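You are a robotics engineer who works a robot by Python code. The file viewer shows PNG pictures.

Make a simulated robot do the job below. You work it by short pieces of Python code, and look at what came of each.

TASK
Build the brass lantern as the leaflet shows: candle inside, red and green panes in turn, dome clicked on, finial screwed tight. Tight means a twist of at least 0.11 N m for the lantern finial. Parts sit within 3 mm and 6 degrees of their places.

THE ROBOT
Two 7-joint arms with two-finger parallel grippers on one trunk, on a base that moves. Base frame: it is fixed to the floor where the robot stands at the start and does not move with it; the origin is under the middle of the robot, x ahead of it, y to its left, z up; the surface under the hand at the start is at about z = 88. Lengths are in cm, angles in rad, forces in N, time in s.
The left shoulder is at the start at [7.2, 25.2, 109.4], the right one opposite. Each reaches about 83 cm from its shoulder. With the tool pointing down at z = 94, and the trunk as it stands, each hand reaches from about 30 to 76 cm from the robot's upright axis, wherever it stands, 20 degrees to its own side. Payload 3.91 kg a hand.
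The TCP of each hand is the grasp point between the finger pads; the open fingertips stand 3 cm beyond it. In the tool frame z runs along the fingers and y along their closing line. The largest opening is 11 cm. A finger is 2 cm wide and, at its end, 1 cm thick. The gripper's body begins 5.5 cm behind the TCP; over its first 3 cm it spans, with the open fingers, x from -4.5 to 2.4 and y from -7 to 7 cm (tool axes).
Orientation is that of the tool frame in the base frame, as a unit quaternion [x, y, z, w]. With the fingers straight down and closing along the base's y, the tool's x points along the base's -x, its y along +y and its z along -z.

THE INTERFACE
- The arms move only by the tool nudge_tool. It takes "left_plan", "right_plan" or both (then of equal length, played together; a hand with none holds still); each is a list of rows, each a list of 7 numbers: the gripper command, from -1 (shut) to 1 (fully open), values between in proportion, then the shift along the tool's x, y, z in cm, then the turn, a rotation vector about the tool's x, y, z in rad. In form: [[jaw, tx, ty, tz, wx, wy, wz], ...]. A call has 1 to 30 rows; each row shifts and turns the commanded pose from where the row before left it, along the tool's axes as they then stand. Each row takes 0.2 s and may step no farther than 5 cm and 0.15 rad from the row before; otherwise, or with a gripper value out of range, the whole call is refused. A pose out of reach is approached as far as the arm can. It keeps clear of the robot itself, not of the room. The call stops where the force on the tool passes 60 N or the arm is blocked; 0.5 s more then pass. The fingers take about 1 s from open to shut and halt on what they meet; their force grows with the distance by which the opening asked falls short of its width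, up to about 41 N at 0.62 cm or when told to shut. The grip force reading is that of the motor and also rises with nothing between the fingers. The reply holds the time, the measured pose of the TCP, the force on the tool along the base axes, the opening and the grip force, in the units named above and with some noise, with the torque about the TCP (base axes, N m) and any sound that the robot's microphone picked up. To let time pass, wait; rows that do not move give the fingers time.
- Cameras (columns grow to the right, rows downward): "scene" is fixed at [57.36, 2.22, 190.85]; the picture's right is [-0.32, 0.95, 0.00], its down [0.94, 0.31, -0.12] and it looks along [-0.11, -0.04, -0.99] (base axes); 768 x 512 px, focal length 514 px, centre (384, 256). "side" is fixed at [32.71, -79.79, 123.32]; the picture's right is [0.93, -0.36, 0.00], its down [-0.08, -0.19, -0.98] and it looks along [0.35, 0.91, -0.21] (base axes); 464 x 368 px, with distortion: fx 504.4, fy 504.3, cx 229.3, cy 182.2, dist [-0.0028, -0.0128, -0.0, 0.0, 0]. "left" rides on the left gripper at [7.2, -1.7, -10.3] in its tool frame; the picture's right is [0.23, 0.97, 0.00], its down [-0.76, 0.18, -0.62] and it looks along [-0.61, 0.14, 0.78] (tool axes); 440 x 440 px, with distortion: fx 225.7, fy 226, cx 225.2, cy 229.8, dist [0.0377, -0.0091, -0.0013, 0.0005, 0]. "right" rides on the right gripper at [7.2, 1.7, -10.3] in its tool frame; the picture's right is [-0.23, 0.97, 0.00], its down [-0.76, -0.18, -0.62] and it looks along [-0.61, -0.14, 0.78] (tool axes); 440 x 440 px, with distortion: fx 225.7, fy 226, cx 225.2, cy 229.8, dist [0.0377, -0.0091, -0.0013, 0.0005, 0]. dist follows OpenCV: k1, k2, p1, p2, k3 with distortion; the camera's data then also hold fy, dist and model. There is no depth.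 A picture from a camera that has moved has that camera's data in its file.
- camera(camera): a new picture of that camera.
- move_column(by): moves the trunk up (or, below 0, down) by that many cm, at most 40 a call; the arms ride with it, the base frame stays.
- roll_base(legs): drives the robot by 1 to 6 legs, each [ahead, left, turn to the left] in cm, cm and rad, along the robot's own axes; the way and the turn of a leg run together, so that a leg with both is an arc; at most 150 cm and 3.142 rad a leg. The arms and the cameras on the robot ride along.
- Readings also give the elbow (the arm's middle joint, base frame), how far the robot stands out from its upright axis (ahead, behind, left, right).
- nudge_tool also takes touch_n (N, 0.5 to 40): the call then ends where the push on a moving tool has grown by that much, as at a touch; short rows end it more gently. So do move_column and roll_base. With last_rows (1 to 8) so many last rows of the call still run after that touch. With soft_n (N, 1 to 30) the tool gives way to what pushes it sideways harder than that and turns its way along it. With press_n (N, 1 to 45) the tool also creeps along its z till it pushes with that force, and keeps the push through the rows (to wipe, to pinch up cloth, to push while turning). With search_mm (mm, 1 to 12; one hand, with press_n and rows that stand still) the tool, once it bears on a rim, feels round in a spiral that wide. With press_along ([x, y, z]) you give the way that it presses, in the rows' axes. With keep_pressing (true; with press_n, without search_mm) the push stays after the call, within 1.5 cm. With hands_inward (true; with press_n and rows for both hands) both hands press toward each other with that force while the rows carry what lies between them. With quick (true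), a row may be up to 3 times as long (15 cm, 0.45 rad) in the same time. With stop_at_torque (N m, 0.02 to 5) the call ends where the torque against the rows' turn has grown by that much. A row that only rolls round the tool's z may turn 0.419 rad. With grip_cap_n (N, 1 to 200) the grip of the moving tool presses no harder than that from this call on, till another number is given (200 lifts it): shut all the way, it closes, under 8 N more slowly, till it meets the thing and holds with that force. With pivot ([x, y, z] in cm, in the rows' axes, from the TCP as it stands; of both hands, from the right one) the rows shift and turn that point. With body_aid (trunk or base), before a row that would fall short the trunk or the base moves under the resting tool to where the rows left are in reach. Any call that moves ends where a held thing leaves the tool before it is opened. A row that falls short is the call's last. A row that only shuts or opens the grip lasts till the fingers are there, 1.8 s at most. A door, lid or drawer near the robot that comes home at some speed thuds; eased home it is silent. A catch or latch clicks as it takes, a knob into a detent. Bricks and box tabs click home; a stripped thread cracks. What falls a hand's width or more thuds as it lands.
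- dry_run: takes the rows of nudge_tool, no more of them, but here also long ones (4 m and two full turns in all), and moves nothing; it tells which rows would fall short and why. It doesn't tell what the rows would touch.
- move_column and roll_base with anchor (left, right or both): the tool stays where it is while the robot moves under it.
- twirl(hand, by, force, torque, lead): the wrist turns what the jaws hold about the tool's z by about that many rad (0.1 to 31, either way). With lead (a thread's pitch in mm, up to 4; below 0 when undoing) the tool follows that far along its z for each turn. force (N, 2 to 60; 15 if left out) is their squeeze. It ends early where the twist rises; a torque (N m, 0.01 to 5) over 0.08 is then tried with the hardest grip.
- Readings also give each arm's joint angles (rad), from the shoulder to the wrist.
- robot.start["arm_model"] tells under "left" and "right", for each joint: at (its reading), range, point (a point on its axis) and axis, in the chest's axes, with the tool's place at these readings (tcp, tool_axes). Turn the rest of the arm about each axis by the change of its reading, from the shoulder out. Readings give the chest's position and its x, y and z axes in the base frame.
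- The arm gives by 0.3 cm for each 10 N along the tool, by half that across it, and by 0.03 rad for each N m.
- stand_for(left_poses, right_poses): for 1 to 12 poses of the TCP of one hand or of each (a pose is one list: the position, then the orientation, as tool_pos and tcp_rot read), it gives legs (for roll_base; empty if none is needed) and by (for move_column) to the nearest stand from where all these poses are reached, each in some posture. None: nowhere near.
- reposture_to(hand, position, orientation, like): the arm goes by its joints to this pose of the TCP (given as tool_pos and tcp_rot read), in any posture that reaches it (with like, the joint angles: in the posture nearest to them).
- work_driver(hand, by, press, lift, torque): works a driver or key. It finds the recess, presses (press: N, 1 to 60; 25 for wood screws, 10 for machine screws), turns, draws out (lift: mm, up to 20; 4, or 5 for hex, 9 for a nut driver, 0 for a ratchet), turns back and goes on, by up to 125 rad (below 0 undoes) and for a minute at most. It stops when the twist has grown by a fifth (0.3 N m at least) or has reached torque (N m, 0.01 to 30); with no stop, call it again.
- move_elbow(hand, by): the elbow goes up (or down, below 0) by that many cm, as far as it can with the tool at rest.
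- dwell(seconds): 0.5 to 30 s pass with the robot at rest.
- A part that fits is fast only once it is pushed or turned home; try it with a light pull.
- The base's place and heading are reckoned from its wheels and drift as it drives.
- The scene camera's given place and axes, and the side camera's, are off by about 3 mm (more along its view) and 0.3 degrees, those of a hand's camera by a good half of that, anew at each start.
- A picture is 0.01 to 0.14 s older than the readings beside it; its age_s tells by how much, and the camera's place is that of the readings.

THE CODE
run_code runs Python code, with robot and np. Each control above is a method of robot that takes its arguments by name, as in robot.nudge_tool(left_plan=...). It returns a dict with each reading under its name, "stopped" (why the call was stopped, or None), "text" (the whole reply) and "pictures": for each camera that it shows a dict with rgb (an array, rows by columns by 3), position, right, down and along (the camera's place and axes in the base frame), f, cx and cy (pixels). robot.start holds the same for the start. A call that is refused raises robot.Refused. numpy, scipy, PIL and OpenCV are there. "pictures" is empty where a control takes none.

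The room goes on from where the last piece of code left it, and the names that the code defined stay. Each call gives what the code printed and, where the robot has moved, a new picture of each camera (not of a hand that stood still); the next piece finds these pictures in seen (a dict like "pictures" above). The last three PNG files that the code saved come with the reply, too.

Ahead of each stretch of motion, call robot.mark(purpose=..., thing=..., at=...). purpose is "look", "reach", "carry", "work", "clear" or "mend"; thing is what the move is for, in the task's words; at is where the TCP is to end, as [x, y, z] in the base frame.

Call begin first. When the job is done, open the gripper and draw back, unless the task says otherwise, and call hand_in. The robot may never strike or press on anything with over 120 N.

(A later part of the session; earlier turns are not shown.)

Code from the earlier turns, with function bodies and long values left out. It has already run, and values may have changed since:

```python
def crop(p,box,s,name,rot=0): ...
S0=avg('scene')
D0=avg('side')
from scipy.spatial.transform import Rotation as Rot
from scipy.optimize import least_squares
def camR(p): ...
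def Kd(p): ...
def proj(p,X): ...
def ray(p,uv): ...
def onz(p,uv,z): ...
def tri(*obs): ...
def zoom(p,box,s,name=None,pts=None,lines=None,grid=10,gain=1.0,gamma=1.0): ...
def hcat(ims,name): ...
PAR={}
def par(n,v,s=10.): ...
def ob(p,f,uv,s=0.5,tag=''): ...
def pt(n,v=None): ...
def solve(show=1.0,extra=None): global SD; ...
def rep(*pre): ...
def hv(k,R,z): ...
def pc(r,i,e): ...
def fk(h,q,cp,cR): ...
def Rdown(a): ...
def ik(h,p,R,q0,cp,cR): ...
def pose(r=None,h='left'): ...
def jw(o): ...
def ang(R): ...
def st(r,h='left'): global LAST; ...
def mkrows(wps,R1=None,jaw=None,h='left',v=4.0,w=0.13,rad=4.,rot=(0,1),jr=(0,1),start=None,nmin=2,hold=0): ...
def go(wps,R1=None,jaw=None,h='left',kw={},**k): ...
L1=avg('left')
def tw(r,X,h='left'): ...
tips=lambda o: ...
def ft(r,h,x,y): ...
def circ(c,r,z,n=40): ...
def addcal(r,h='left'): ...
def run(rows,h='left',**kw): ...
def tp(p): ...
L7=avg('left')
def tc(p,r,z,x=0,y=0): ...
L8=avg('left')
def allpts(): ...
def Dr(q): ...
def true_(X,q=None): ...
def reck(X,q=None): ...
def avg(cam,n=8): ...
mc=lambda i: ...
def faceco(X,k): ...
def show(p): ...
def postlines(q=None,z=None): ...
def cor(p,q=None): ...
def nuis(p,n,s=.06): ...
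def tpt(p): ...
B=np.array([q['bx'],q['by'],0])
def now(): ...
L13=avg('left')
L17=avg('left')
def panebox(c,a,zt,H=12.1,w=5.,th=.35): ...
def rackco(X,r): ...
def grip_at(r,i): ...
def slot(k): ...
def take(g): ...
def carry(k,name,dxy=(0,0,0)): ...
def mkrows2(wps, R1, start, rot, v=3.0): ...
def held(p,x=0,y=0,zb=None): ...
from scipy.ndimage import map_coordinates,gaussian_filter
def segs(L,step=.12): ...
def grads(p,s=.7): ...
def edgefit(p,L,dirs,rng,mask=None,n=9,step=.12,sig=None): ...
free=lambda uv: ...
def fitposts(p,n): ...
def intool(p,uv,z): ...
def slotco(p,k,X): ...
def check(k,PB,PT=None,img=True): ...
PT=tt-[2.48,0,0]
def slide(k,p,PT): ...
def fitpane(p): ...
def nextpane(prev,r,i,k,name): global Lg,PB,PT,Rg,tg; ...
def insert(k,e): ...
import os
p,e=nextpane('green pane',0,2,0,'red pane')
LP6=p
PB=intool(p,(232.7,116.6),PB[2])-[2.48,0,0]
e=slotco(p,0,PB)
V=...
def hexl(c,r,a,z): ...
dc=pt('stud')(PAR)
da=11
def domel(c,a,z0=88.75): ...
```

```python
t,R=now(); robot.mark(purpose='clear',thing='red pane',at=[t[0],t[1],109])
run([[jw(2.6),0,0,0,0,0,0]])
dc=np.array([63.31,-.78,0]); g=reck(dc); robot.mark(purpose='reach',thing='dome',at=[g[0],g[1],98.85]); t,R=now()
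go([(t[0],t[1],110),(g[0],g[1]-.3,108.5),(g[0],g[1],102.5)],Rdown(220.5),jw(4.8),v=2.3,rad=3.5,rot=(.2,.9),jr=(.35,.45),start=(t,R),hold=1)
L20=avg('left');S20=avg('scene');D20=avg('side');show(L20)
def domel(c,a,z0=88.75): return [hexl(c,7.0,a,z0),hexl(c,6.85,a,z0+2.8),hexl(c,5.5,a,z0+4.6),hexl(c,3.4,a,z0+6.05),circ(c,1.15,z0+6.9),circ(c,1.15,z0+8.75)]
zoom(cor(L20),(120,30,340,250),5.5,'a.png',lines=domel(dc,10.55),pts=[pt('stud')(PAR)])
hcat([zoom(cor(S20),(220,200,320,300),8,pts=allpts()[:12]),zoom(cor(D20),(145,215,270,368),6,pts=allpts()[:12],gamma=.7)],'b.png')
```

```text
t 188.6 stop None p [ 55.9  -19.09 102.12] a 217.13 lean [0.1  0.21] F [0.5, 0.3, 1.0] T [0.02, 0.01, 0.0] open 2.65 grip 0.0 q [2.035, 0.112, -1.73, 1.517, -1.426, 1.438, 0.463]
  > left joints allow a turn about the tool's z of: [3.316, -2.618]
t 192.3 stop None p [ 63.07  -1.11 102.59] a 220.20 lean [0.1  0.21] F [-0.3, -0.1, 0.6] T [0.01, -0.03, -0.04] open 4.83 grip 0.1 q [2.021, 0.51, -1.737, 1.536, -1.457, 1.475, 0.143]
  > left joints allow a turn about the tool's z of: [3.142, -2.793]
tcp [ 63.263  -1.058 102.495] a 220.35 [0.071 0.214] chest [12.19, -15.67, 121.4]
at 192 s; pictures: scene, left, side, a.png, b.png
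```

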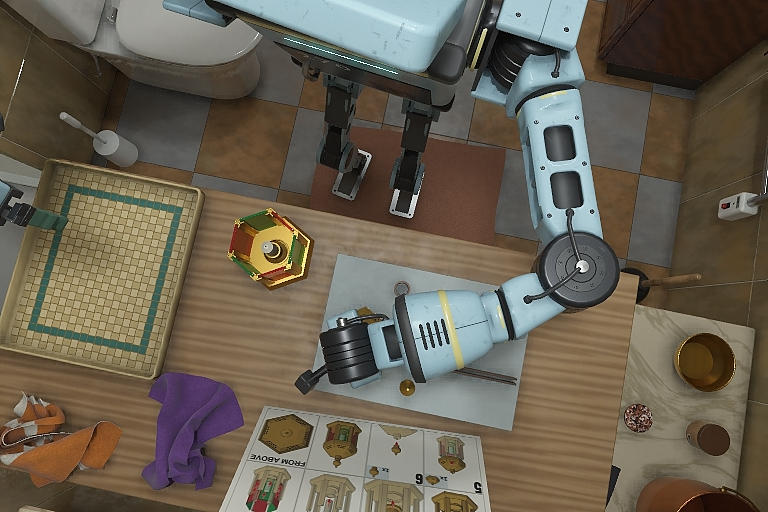

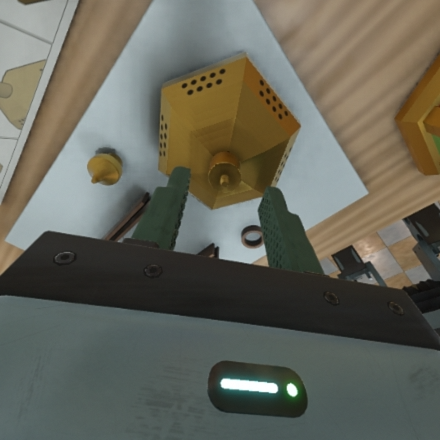

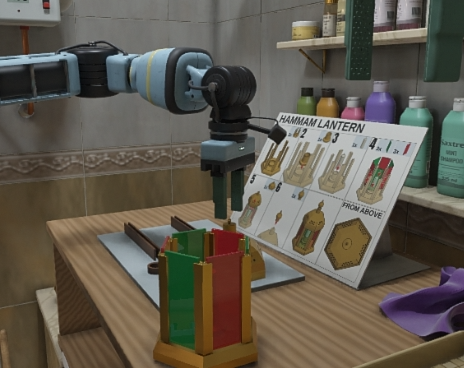

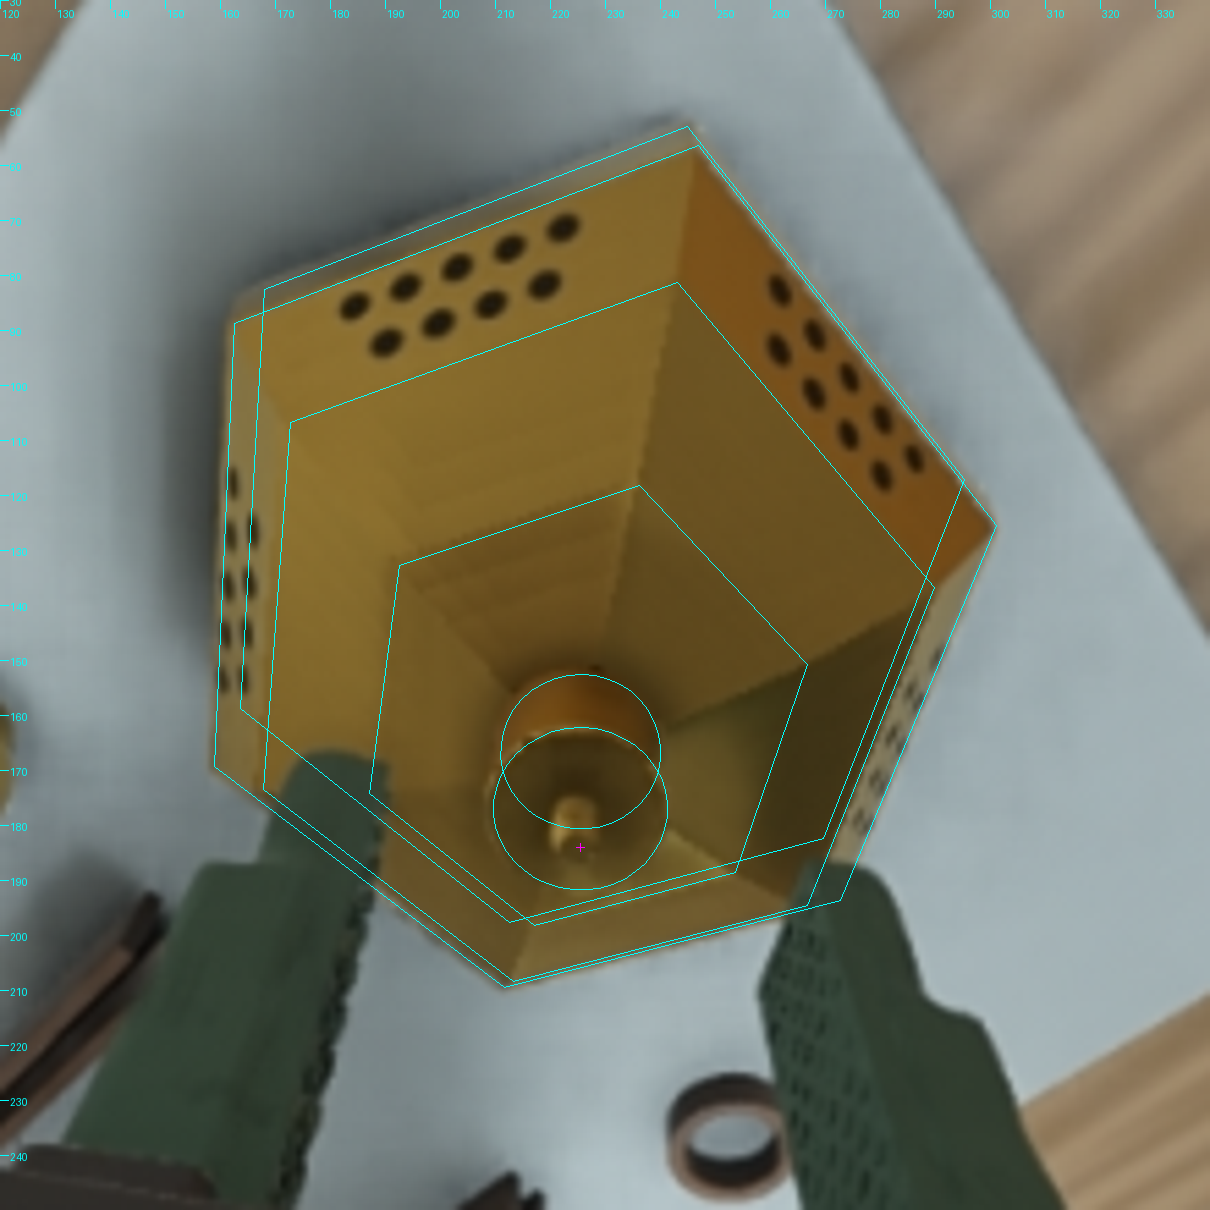

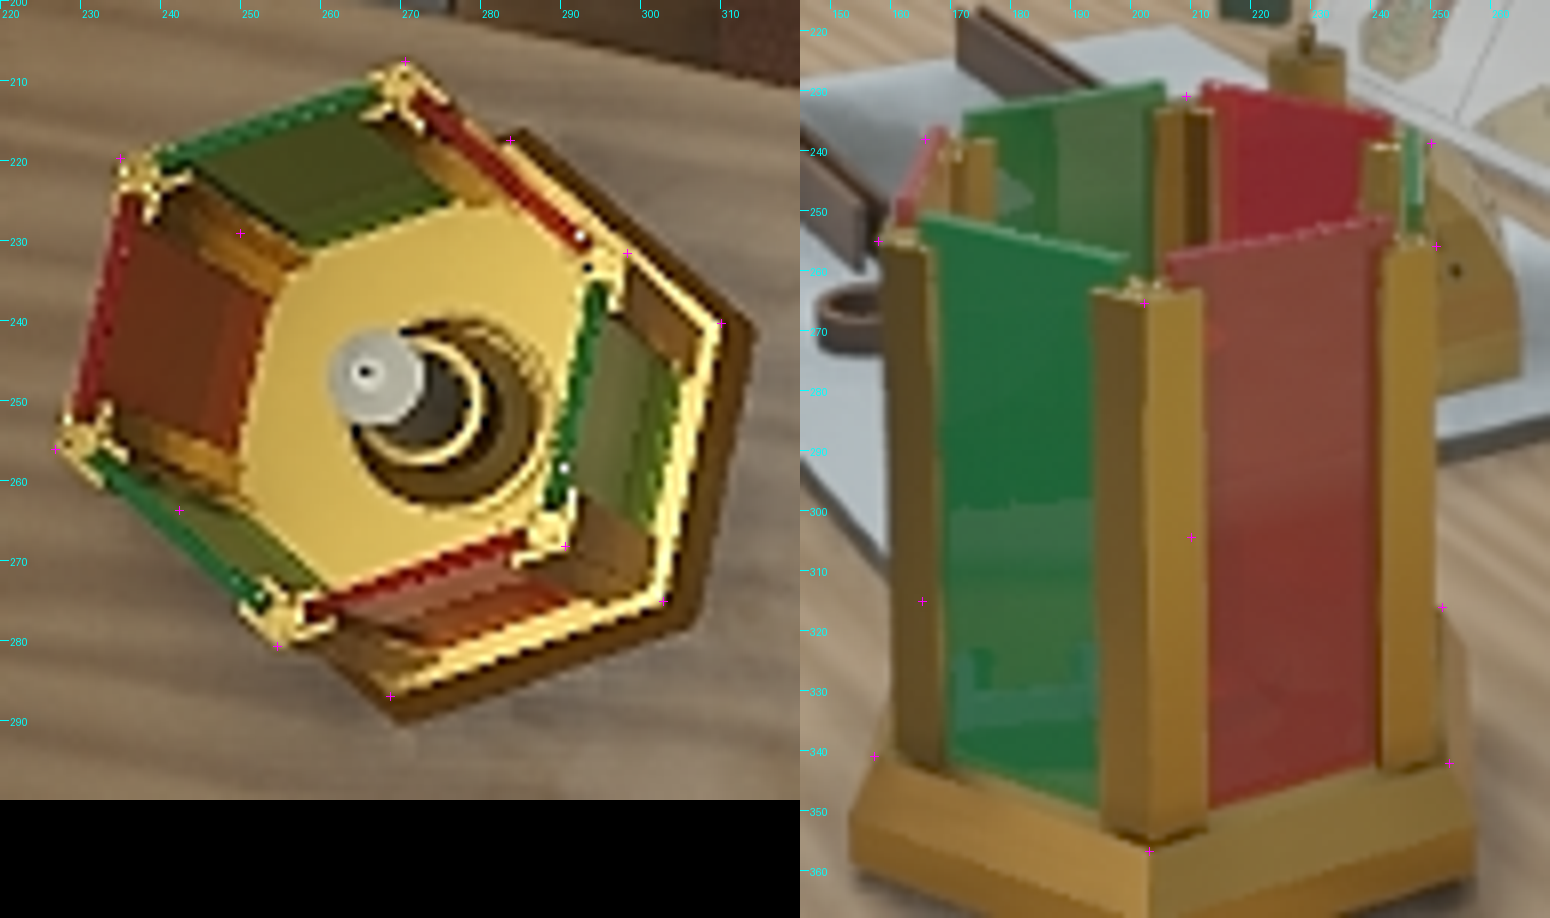

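```python
go([(g[0],g[1],98.85)],Rdown(220.5),v=.7,start=now(),hold=1)
r21=run([[-1,0,0,0,0,0,0]],grip_cap_n=200); tg,Rg=now(); L21=avg('left'); print('grip',tg,ang(Rg))
assert 2.0<r21['left_opening']<2.6
BR=reck(B); robot.mark(purpose='carry',thing='dome',at=[BR[0],BR[1],110.7])
r22=go([(tg[0],tg[1],115.8),(BR[0],BR[1],115.8),(BR[0],BR[1],113.2)],Rdown(ang(Rg)[0]-3.05),v=2.1,rad=4,rot=(.3,.9),start=(tg,Rg))
L22=avg('left');D22=avg('side');R22=avg('right');show(L22)
def domet(p,off=(0,0,0),da=0):
    t,R=tpt(p); t0=true_(tg); return [t+R.apply(Rg.inv().apply(l-t0)+off) for l in domel(dc,10.55+da)]
hcat([zoom(cor(L21),(130,50,330,250),4,lines=domet(L21)),zoom(cor(L22),(130,50,330,250),4,lines=domet(L22),pts=allpts()[:12]+[hv(k,'bRo','bzm')(PAR) for k in range(6)])],'a.png')
zoom(cor(D22),(140,150,275,290),8,'b.png',lines=domet(L22),gamma=.7,pts=allpts()[6:12])
```

```text
t 194.0 stop None p [63.32 -0.85 98.81] a 220.82 lean [0.1  0.21] F [-0.4, 0.3, 0.3] T [0.01, 0.02, 0.01] open 4.83 grip 0.0 q [1.962, 0.508, -1.759, 1.527, -1.506, 1.422, 0.15]
  > left joints allow a turn about the tool's z of: [3.142, -2.793]
t 194.8 stop None p [63.33 -0.85 98.83] a 220.82 lean [-0.42  0.19] F [0.8, -0.1, 0.2] T [-0.08, 0.1, 0.01] open 2.28 grip 40.5 q [1.96, 0.506, -1.758, 1.52, -1.499, 1.426, 0.145]
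  > left joints allow a turn about the tool's z of: [3.142, -2.793]
grip [63.327 -0.879 98.948] (np.float64(220.81466931573596), array([-0.461,  0.164]))
t 199.9 stop None p [ 51.77 -22.32 113.07] a 217.90 lean [ 0.31 -0.41] F [-0.4, -0.2, -1.3] T [0.0, -0.02, 0.01] open 2.28 grip 40.4 q [2.222, 0.045, -1.604, 1.525, -1.25, 1.562, 0.564]
  > left joints allow a turn about the tool's z of: [3.491, -2.793]
tcp [ 51.793 -22.272 113.159] a 217.86 [ 0.374 -0.298] chest [12.31, -15.69, 121.26]
at 200 s; pictures: scene, left, side, a.png, b.png
```

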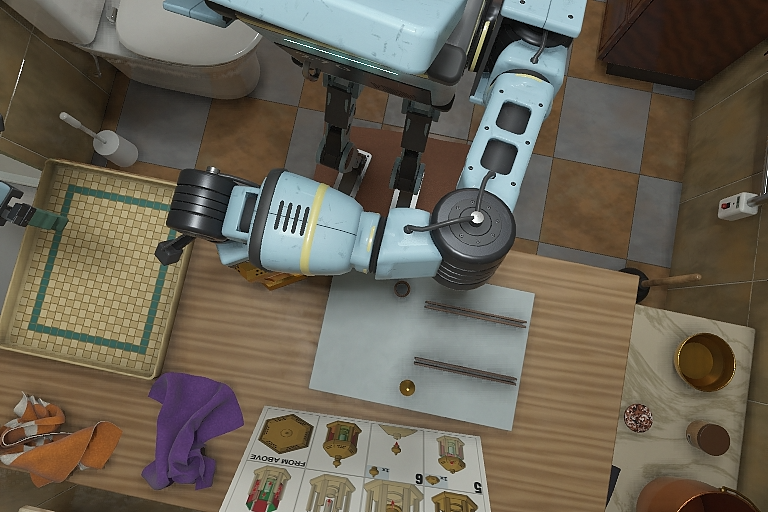

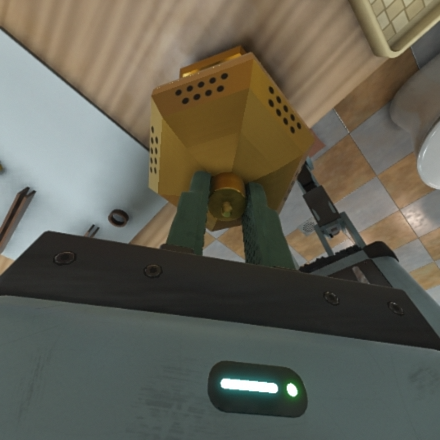

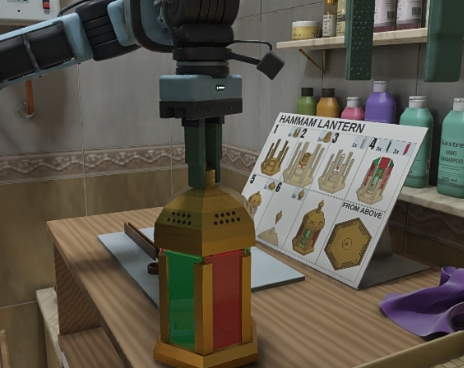

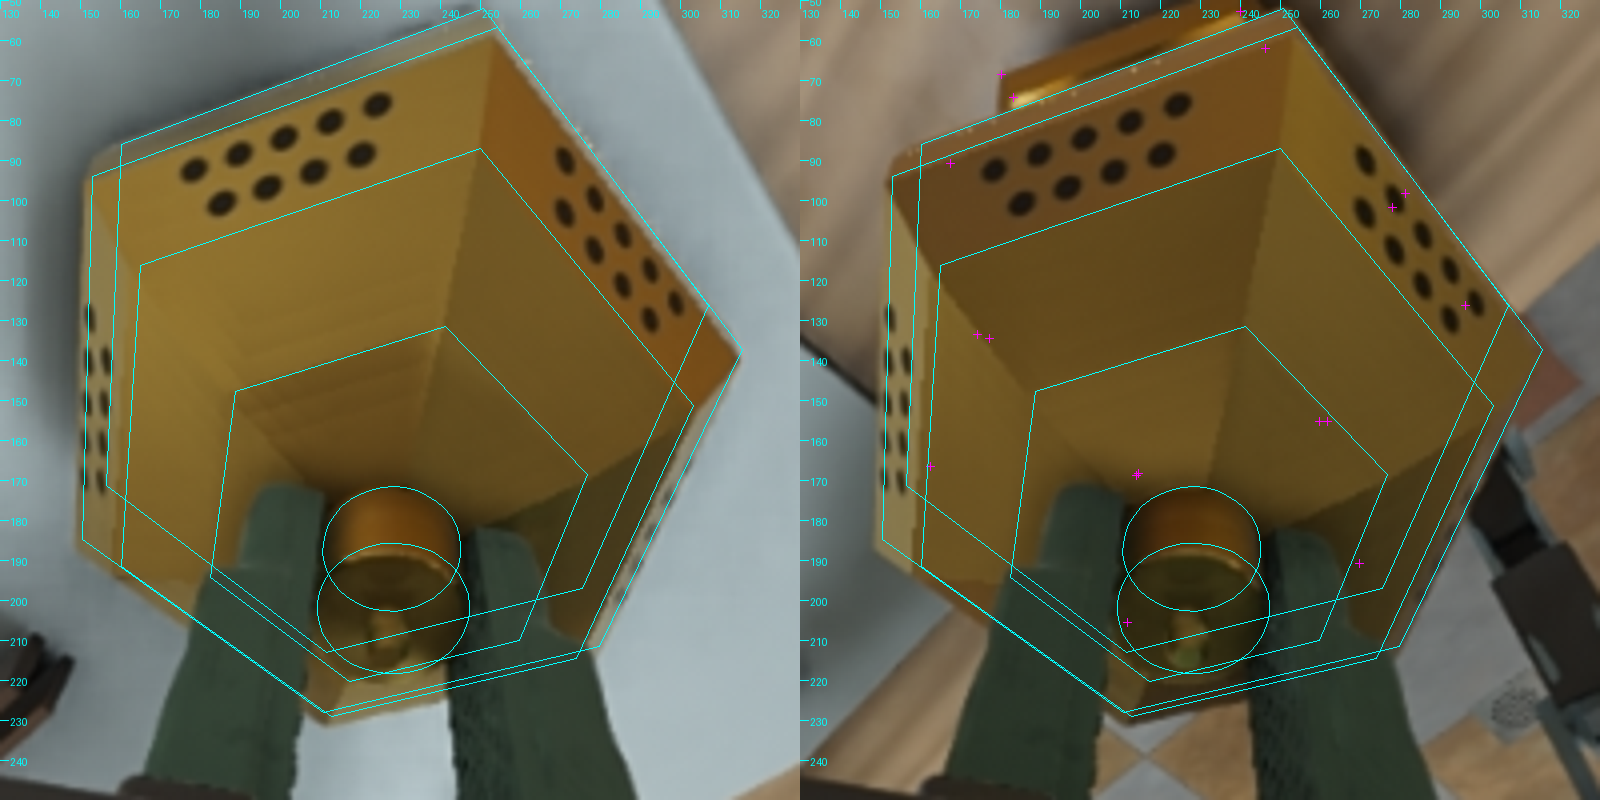

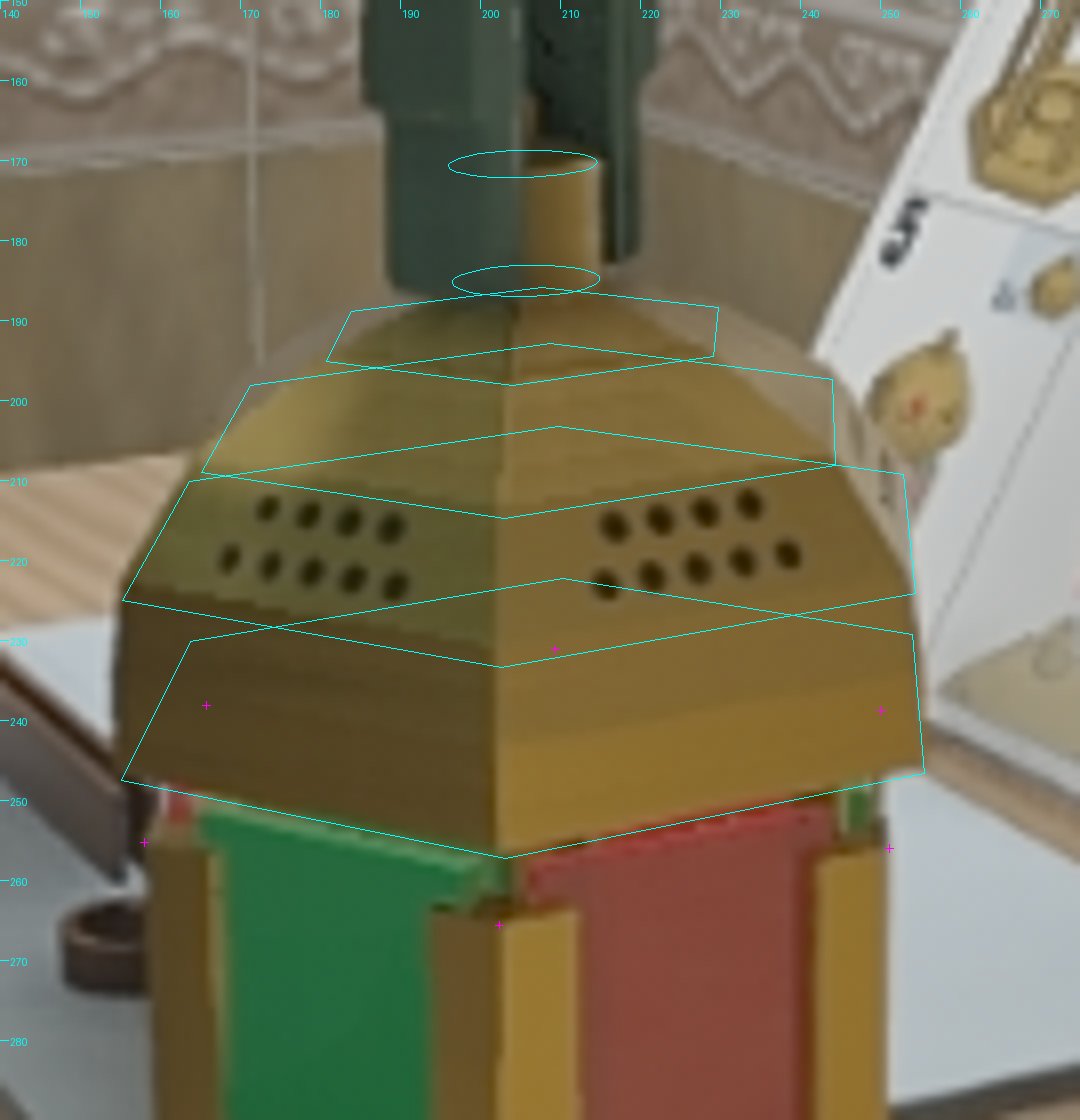

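```python
def dots(m):
    X=[];N=[]
    for k in range(6):
        a=np.pi/6+k*np.pi/3; n=np.array([np.cos(a),np.sin(a),0]); t=np.array([-n[1],n[0],0])
        for j in range(5): X.append(n*m[0]+t*m[4]*(j-2)+[0,0,m[1]]);N.append(n*.83+[0,0,.55])
        for j in range(4): X.append(n*m[2]+t*m[4]*(j-1.5)+[0,0,m[3]]);N.append(n*.83+[0,0,.55])
    return np.array(X),np.array(N)
from scipy.ndimage import minimum_filter
def blobs(p,s=1.5):
    g=p['rgb'][...,0]; l=np.log(gaussian_filter(g,s)+5)-np.log(gaussian_filter(g,s*2.2)+5); m=(l==minimum_filter(l,5))&(l<-.08); out=[]
    for y,x in zip(*np.nonzero(m)):
        if 1<x<g.shape[1]-2 and 1<y<g.shape[0]-2:
            out.append((x+.5+.5*(l[y,x-1]-l[y,x+1])/(l[y,x-1]-2*l[y,x]+l[y,x+1]),y+.5+.5*(l[y-1,x]-l[y+1,x])/(l[y-1,x]-2*l[y,x]+l[y+1,x])))
    return np.array(out)
def dpose(x): return Rot.from_rotvec([x[3],x[4],0])*Rot.from_euler('z',x[5])
def match(p,x,m,s=1.5,tol=3.5):
    X,N=dots(m); R=dpose(x); W=R.apply(X)+x[:3]; c=cor(p); v=c['position']-W; v/=np.linalg.norm(v,axis=1)[:,None]; ok=(v*R.apply(N)).sum(1)>.45
    uv=proj(c,W); b=blobs(p,s); d=np.linalg.norm(uv[:,None]-b[None],axis=2); j=d.argmin(1); ok&=d.min(1)<tol
    return np.nonzero(ok)[0],b[j[ok]]
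m=np.array([5.52,3.55,5.0,4.3,.8]); x0=np.array([dc[0],dc[1],88.75,0,0,np.radians(10.55)])
t,R=tpt(L22); x1=np.r_[domet(L22)[0][:6].mean(0),0,0,PAR['bth']]
for it in range(2):
    M=[(L20,0,match(L20,x0,m,2)),(L21,0,match(L21,x0,m,2.2,4.5)),(L13,0,match(L13,x0,m,2.5,5)),(L22,1,match(L22,x1,m,2.2,4.5)),(D22,1,match(D22,x1,m,1.2,2.4))]
    print([len(a[2][0]) for a in M])
    def f(z):
        m_=z[:5]; xs=[np.r_[z[5:7],88.75,0,0,z[7]],z[8:14]]; X=dots(m_)[0]; r=[]
        for i,(p,w,(ix,uv)) in enumerate(M):
            W=dpose(xs[w]).apply(X[ix])+xs[w][:3]
            if i<4: W=W-z[14+3*i:17+3*i]
            r.append(((proj(cor(p),W)-uv)/.4).ravel())
        return np.concatenate(r+[z[14:]/.06])
    s=least_squares(f,np.r_[m,x0[:2],x0[5],x1,np.zeros(12)],loss='soft_l1'); z=s.x; m=z[:5]; x0=np.r_[z[5:7],88.75,0,0,z[7]]; x1=z[8:14]
    print(m,x0,np.degrees(x0[5]),'held',x1[:3]-B,np.degrees(x1[3:]-[0,0,PAR['bth']]),z[14:],np.sqrt(np.mean(s.fun**2)))
print('axis lean deg',np.degrees(dpose(x1).apply([0,0,-1])[:2]))
zoom(cor(L22),(170,35,260,95),12,'a.png',pts=allpts()[:6]+[hv(k,'bRo','bzm')(PAR) for k in range(6)])
```

```text
[16, 18, 18, 18, 18]
[5.65  3.653 5.182 4.371 0.755] [63.345 -0.759 88.75   0.     0.     0.183] 10.46595719983884 held [  0.03   -0.085 102.91 ] [-0.553 -0.714 -0.017] [-0.01  -0.008  0.049  0.043 -0.042 -0.131 -0.028  0.061  0.017 -0.033 -0.    -0.067] 0.35871873446771013
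[18, 18, 18, 18, 18]
[5.65  3.654 5.182 4.372 0.755] [63.345 -0.758 88.75   0.     0.     0.183] 10.46895497641392 held [  0.03   -0.085 102.909] [-0.549 -0.715 -0.018] [-0.01  -0.009  0.047  0.043 -0.042 -0.129 -0.027  0.061  0.018 -0.033 -0.    -0.067] 0.35582846017913217
axis lean deg [ 0.715 -0.549]
at 200 s; pictures: a.png
```

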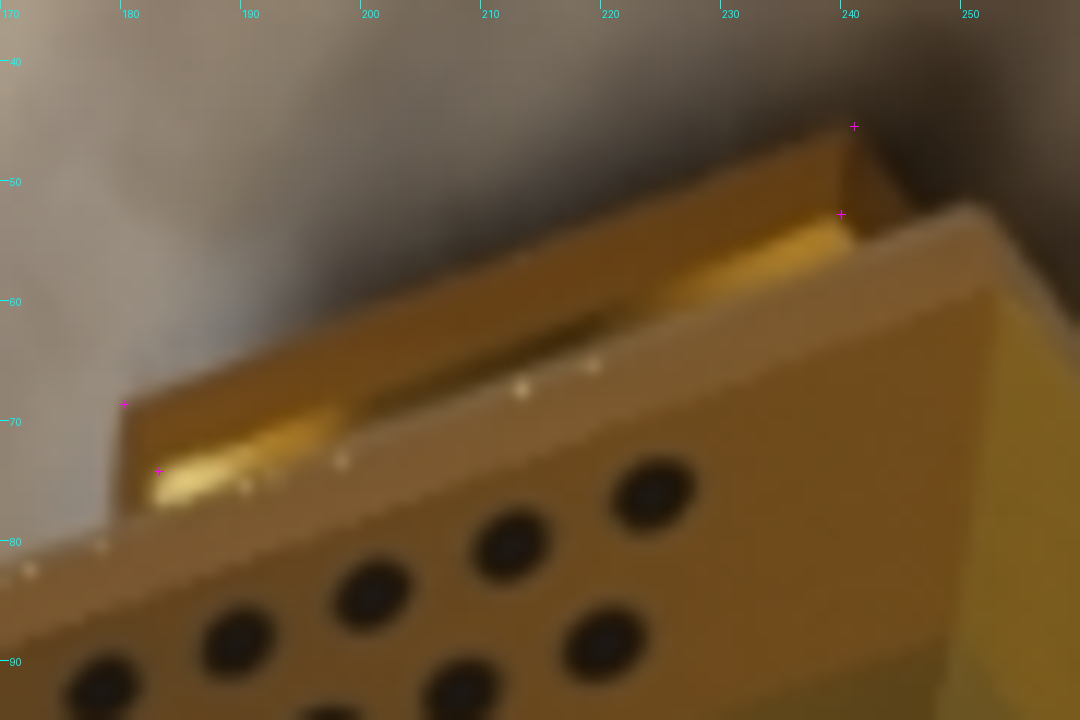

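```python
def domemove(x1,dz,n=4,**kw):
    t,R=now(); c=reck(x1[:3]); dR=Rot.from_euler('z',PAR['bth'])*dpose(x1).inv(); c2=reck(B+[0,0,x1[2]-dz]); t2=c2+dR.apply(t-c)
    return go([t2],dR*R,start=(t,R),nmin=n,**kw)
def domefit(x1,img=True,hand=True):
    p=avg('left');d=avg('side')
    for it in range(2):
        M=[(p,match(p,x1,m,2.2,4.5)),(d,match(d,x1,m,1.2,2.4))]; X=dots(m)[0]
        def f(z): return np.concatenate([((proj(cor(pp),dpose(z).apply(X[ix])+z[:3]-(z[6:] if pp is p else 0))-uv)/.4).ravel() for pp,(ix,uv) in M if len(ix)]+[z[6:]/.06])
        s=least_squares(f,np.r_[x1,0,0,0],loss='soft_l1'); x1=s.x[:6]
    print([len(a[1][0]) for a in M],'dome',x1[:3]-B,np.degrees(x1[3:]-[0,0,PAR['bth']]),'nuis',s.x[6:],'read-cam',pose()[0]-tp(p)[0],'rms',np.sqrt(np.mean(s.fun**2)).round(2))
    if img: hcat([zoom(cor(p),(140,35,330,240),4,pts=allpts()[:6]+[hv(k,'bRo','bzm')(PAR) for k in range(6)]),zoom(cor(d),(140,160,275,368),5,gamma=.7,pts=allpts()[:12])],'a.png')
    return x1
domemove(x1,.75); x1=domefit(np.r_[B[:2],x1[2]-.75,0,0,PAR['bth']])
```

```text
t 201.2 stop None p [ 51.83 -22.24 112.42] a 217.90 lean [-0.21  0.1 ] F [0.0, 0.2, -2.2] T [0.02, 0.01, 0.0] open 2.28 grip 41.0 q [2.208, 0.044, -1.613, 1.518, -1.253, 1.56, 0.559]
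  > left joints allow a turn about the tool's z of: [3.491, -2.793]
[18, 18] dome [  0.058   0.069 102.147] [-0.283 -0.061  0.006] nuis [-0.044 -0.002 -0.045] read-cam [-0.126 -0.071  0.04 ] rms 0.27
at 201 s; pictures: scene, left, side, a.png
```

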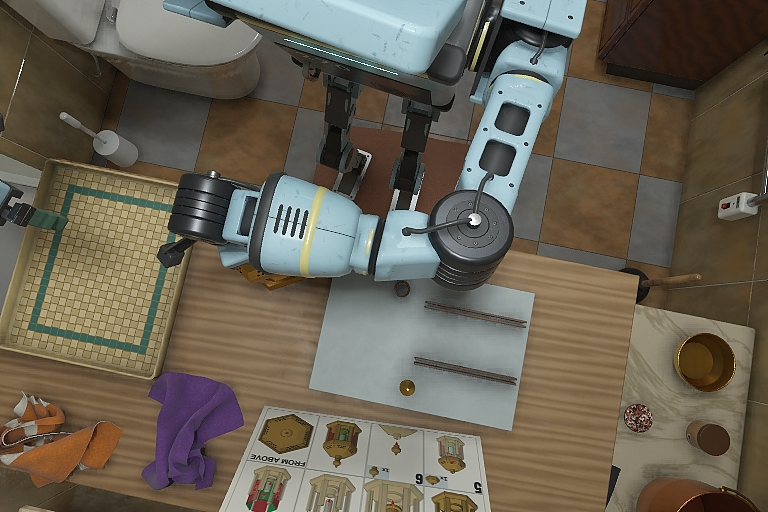

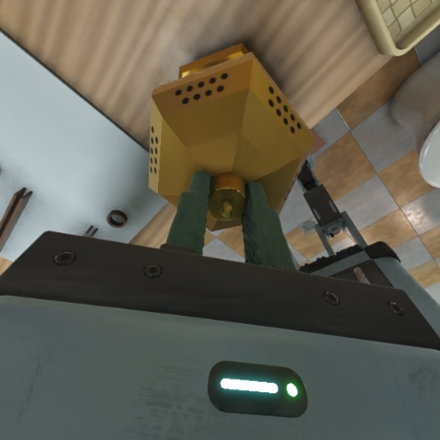

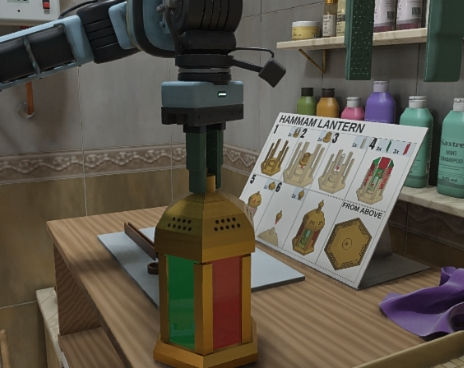

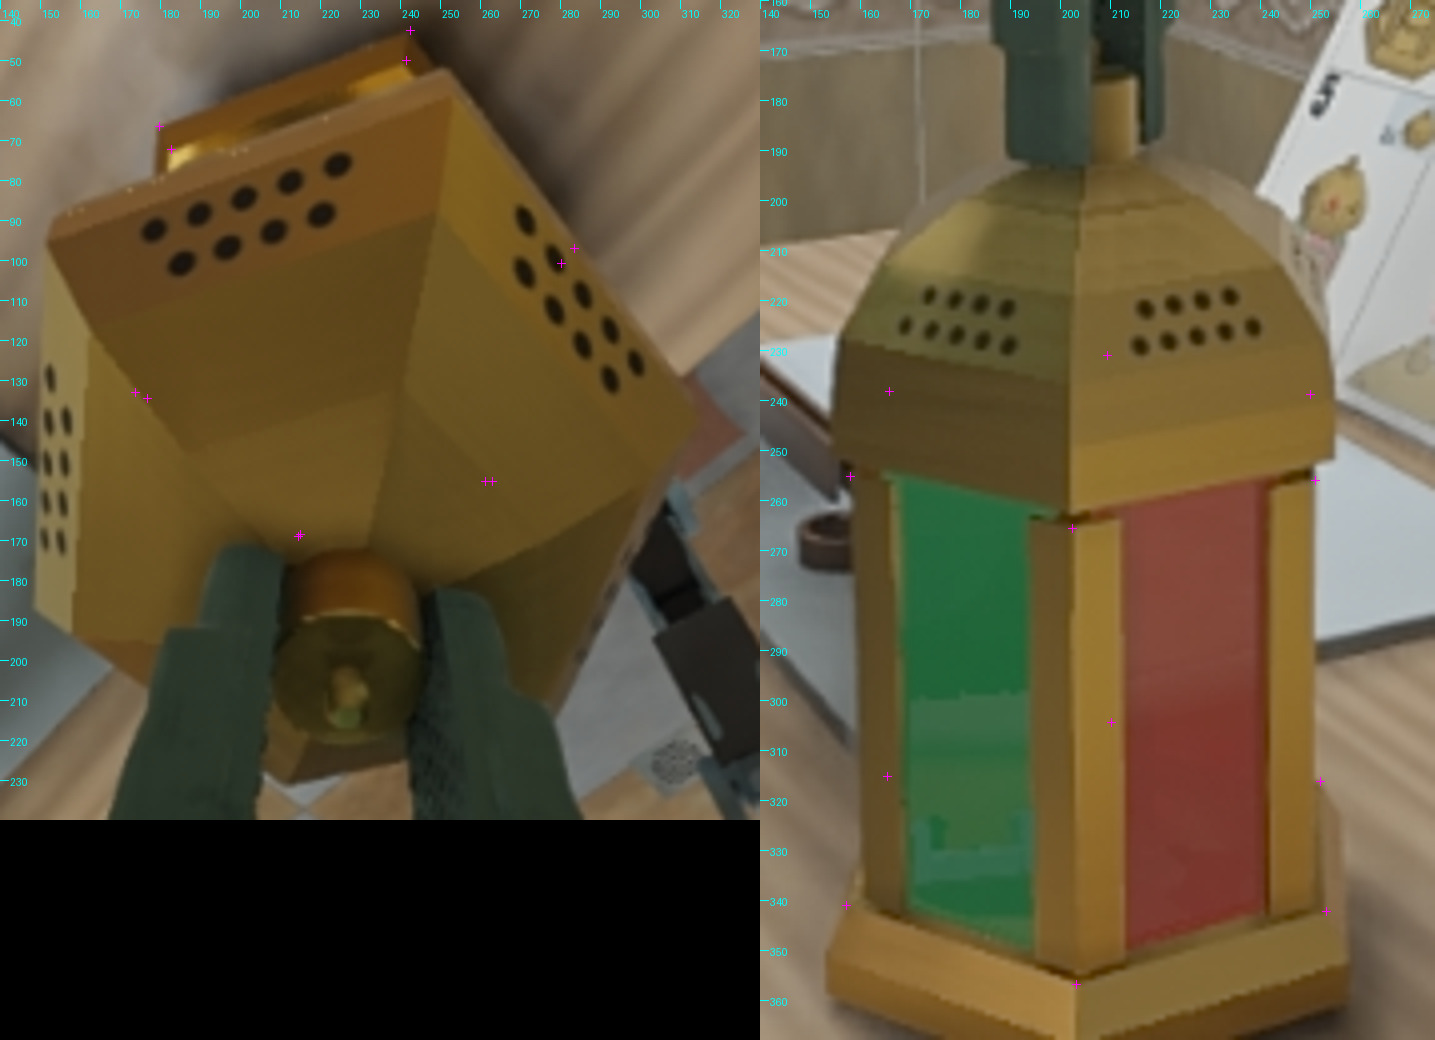

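```python
t,R=now()
r23=go([t+[-.02,-.03,-.2],t+[-.02,-.03,-2.2]],v=.16,rad=.1,start=(t,R),kw=dict(touch_n=5))
x1=domefit(np.r_[B[:2],x1[2]+now()[0][2]-t[2],0,0,PAR['bth']])
```

```text
t 204.3 stop stopped in row 13 (left hand): the force on the tool changed by as much as was asked; the commanded pose now lies on the row's line, as far along as the tool got p [ 51.86 -22.34 110.87] a 217.90 lean [-0.31  0.15] F [0.1, 0.5, -3.9] T [0.05, 0.0, -0.1] open 2.28 grip 41.0 q [2.187, 0.044, -1.628, 1.534, -1.272, 1.541, 0.565]
  > left joints allow a turn about the tool's z of: [3.491, -2.793]
  > heard: snap
  > stopped in row 13 (left hand): the force on the tool changed by as much as was asked; the commanded pose now lies on the row's line, as far along as the tool got
[18, 18] dome [  0.017   0.087 100.727] [-0.169  0.116 -0.028] nuis [ 0.036 -0.006  0.01 ] read-cam [ 0.017 -0.172 -0.011] rms 0.23
at 204 s; pictures: scene, left, side, a.png
```

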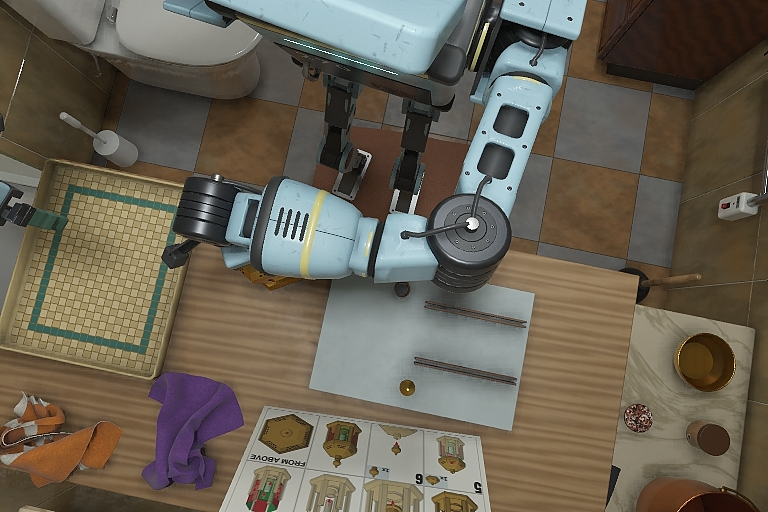

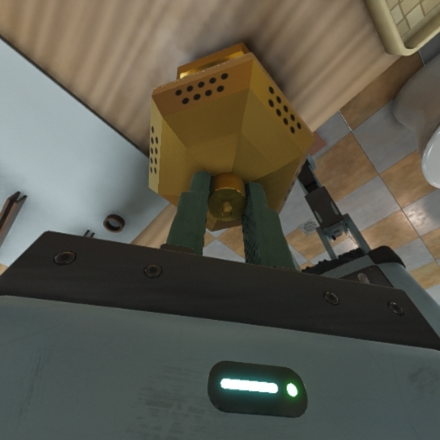

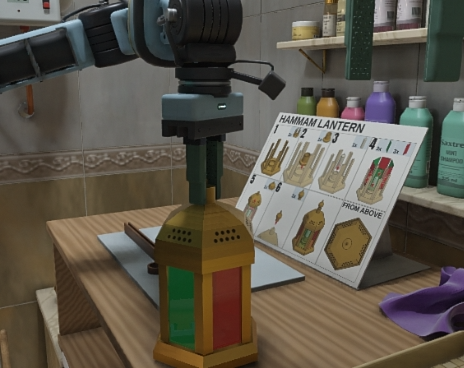

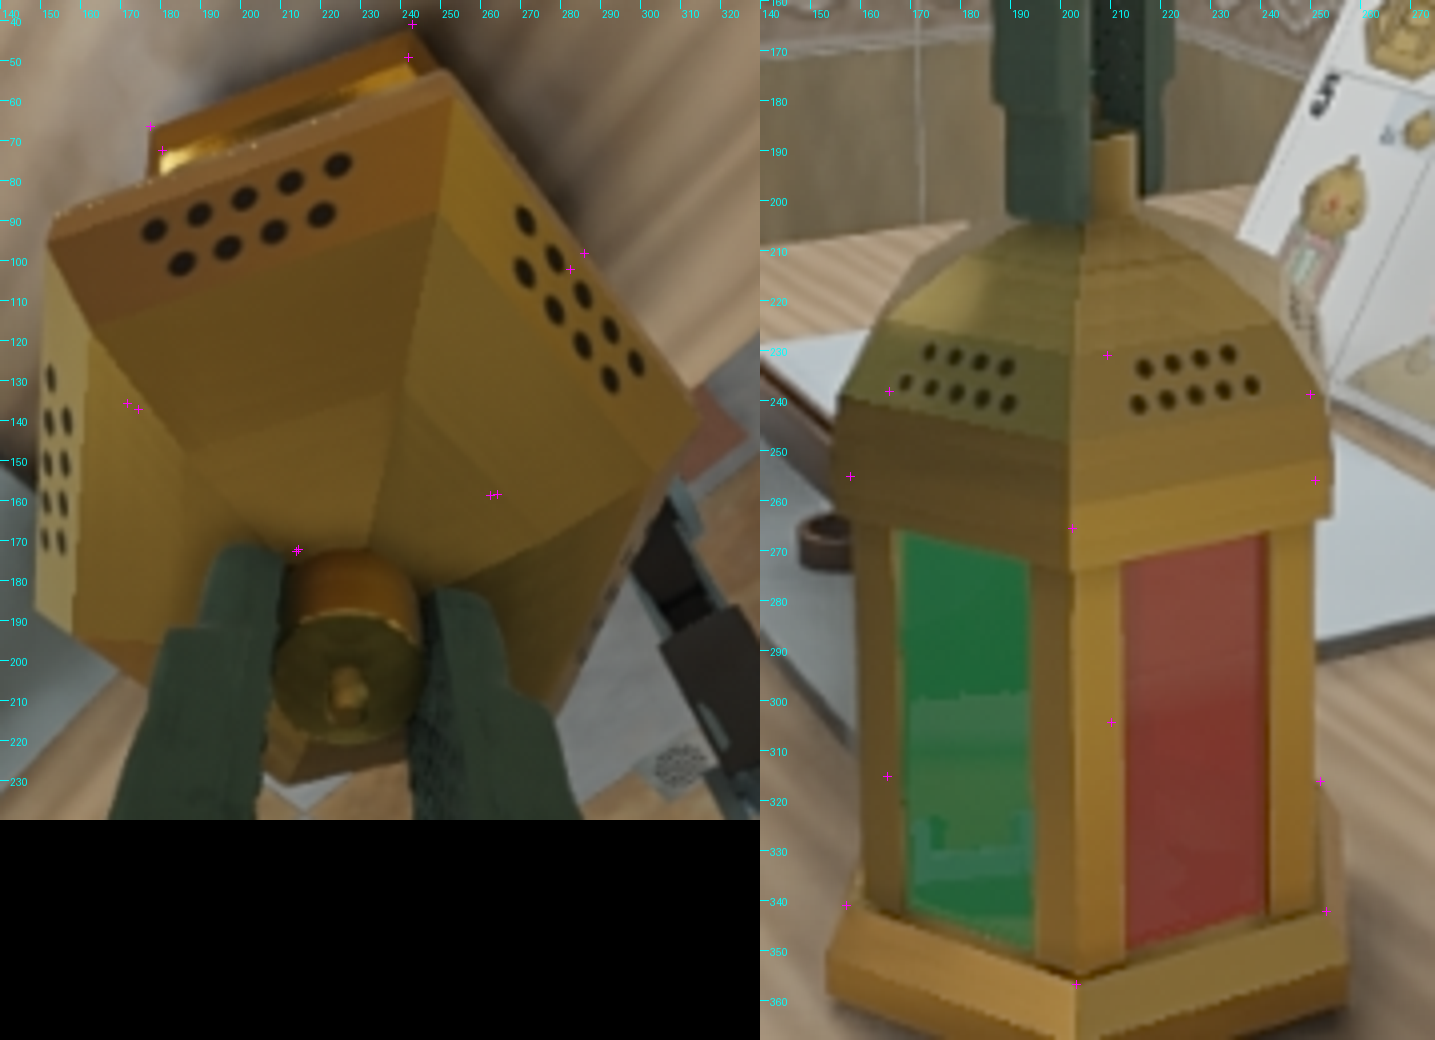

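```python
t,R=now(); robot.mark(purpose='work',thing='dome',at=list(t))
r24=run([[-1,0,0,0,0,0,0]]*6,press_n=16); x1=domefit(x1,img=False)
r25=run([[-1,0,0,-.06,0,0,0]]*4+[[-1,0,0,0,0,0,0]]*3); x2=domefit(x1)
```

```text
t 205.6 stop None p [ 51.85 -22.33 110.87] a 217.90 lean [-0.1   0.05] F [-0.1, 1.9, 13.5] T [0.15, 0.03, -0.02] open 2.28 grip 40.8 q [2.185, 0.045, -1.628, 1.532, -1.276, 1.539, 0.565]
  > left joints allow a turn about the tool's z of: [3.491, -2.793]
[18, 18] dome [ -0.001   0.035 100.753] [-0.112  0.088  0.007] nuis [ 0.013 -0.006 -0.025] read-cam [ 0.012 -0.107 -0.085] rms 0.22
t 207.1 stop None p [ 51.85 -22.33 110.87] a 217.90 lean [-0.1   0.05] F [-0.5, 1.4, 6.6] T [0.08, 0.03, 0.03] open 2.28 grip 41.3 q [2.185, 0.045, -1.628, 1.534, -1.278, 1.539, 0.567]
  > left joints allow a turn about the tool's z of: [3.491, -2.793]
[18, 18] dome [ -0.002   0.031 100.752] [-0.137  0.08   0.006] nuis [ 0.019 -0.008 -0.025] read-cam [ 0.02  -0.105 -0.083] rms 0.23
at 207 s; pictures: scene, side, a.png
```

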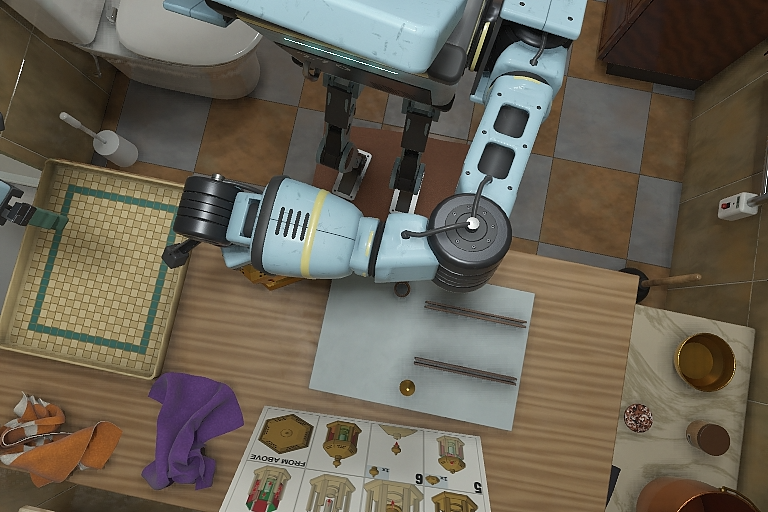

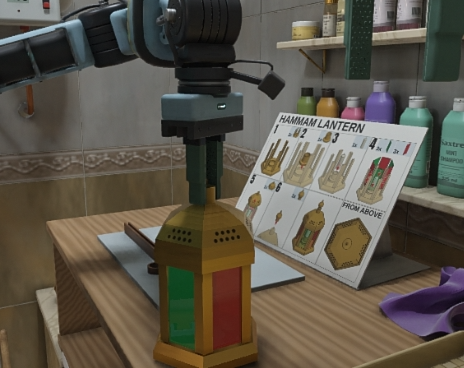

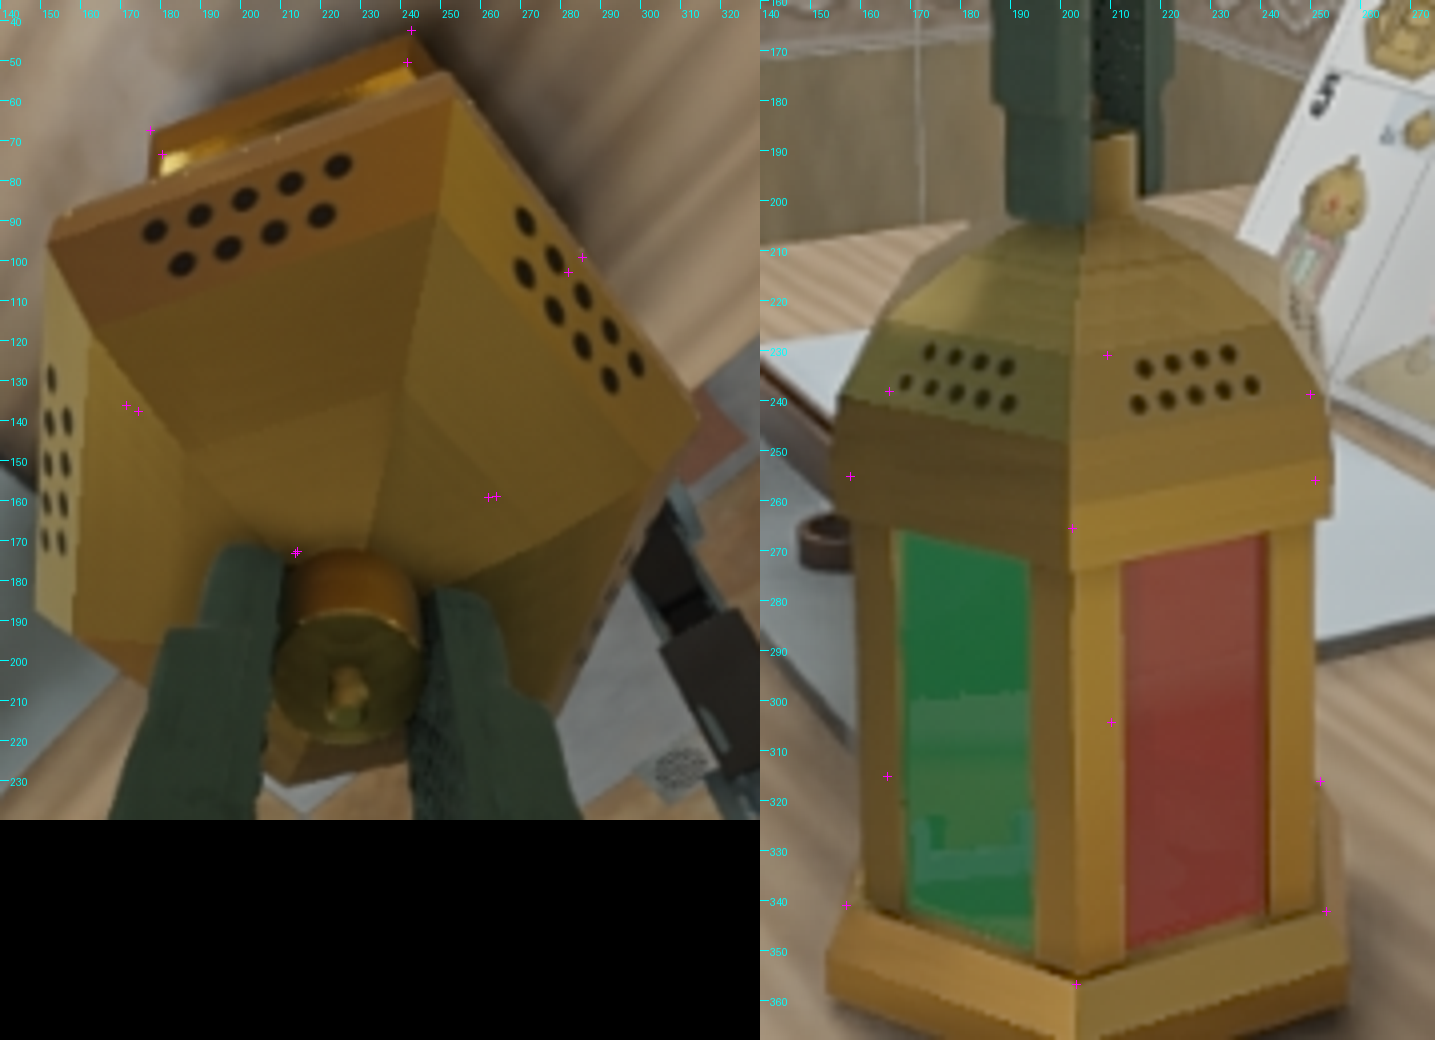

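```python
r25=run([[-1,0,0,-.1,0,0,0]]*4+[[-1,0,0,0,0,0,0]]*3); x2=domefit(x1,img=False)
cf=pt('fin')(PAR); print(cf)
def finl(c,z0=88.75): return [circ(c,r,z0+z) for r,z in [(.9,0),(1.48,1.9),(1.48,2.7),(.25,4.8)]]
ims=[]
for P_ in (L20,L17,LP6,L13):
    u=proj(cor(P_),[cf[0],cf[1],91])[0].astype(int); ims.append(zoom(cor(P_),(u[0]-32,u[1]-32,u[0]+32,u[1]+32),6,lines=finl(cf),gamma=.6))
hcat(ims,'a.png')
u=proj(cor(L7),[cf[0],cf[1],91])[0]
hcat([zoom(cor(L1),(50,160,100,235),12,grid=0).rotate(180),zoom(cor(L8),(128,160,165,200),18,grid=0).rotate(180)],'b.png')
```

```text
t 208.6 stop None p [ 51.85 -22.33 110.87] a 217.90 lean [-0.1   0.05] F [0.4, -0.6, -0.7] T [-0.02, -0.08, 0.04] open 2.28 grip 40.9 q [2.187, 0.047, -1.628, 1.538, -1.276, 1.539, 0.567]
  > left joints allow a turn about the tool's z of: [3.491, -2.793]
[18, 18] dome [ -0.001   0.036 100.753] [-0.112  0.095  0.005] nuis [ 0.012 -0.006 -0.025] read-cam [ 0.01  -0.105 -0.082] rms 0.22
[68.537 10.311 93.527]
at 209 s; pictures: scene, side, a.png, b.png
```

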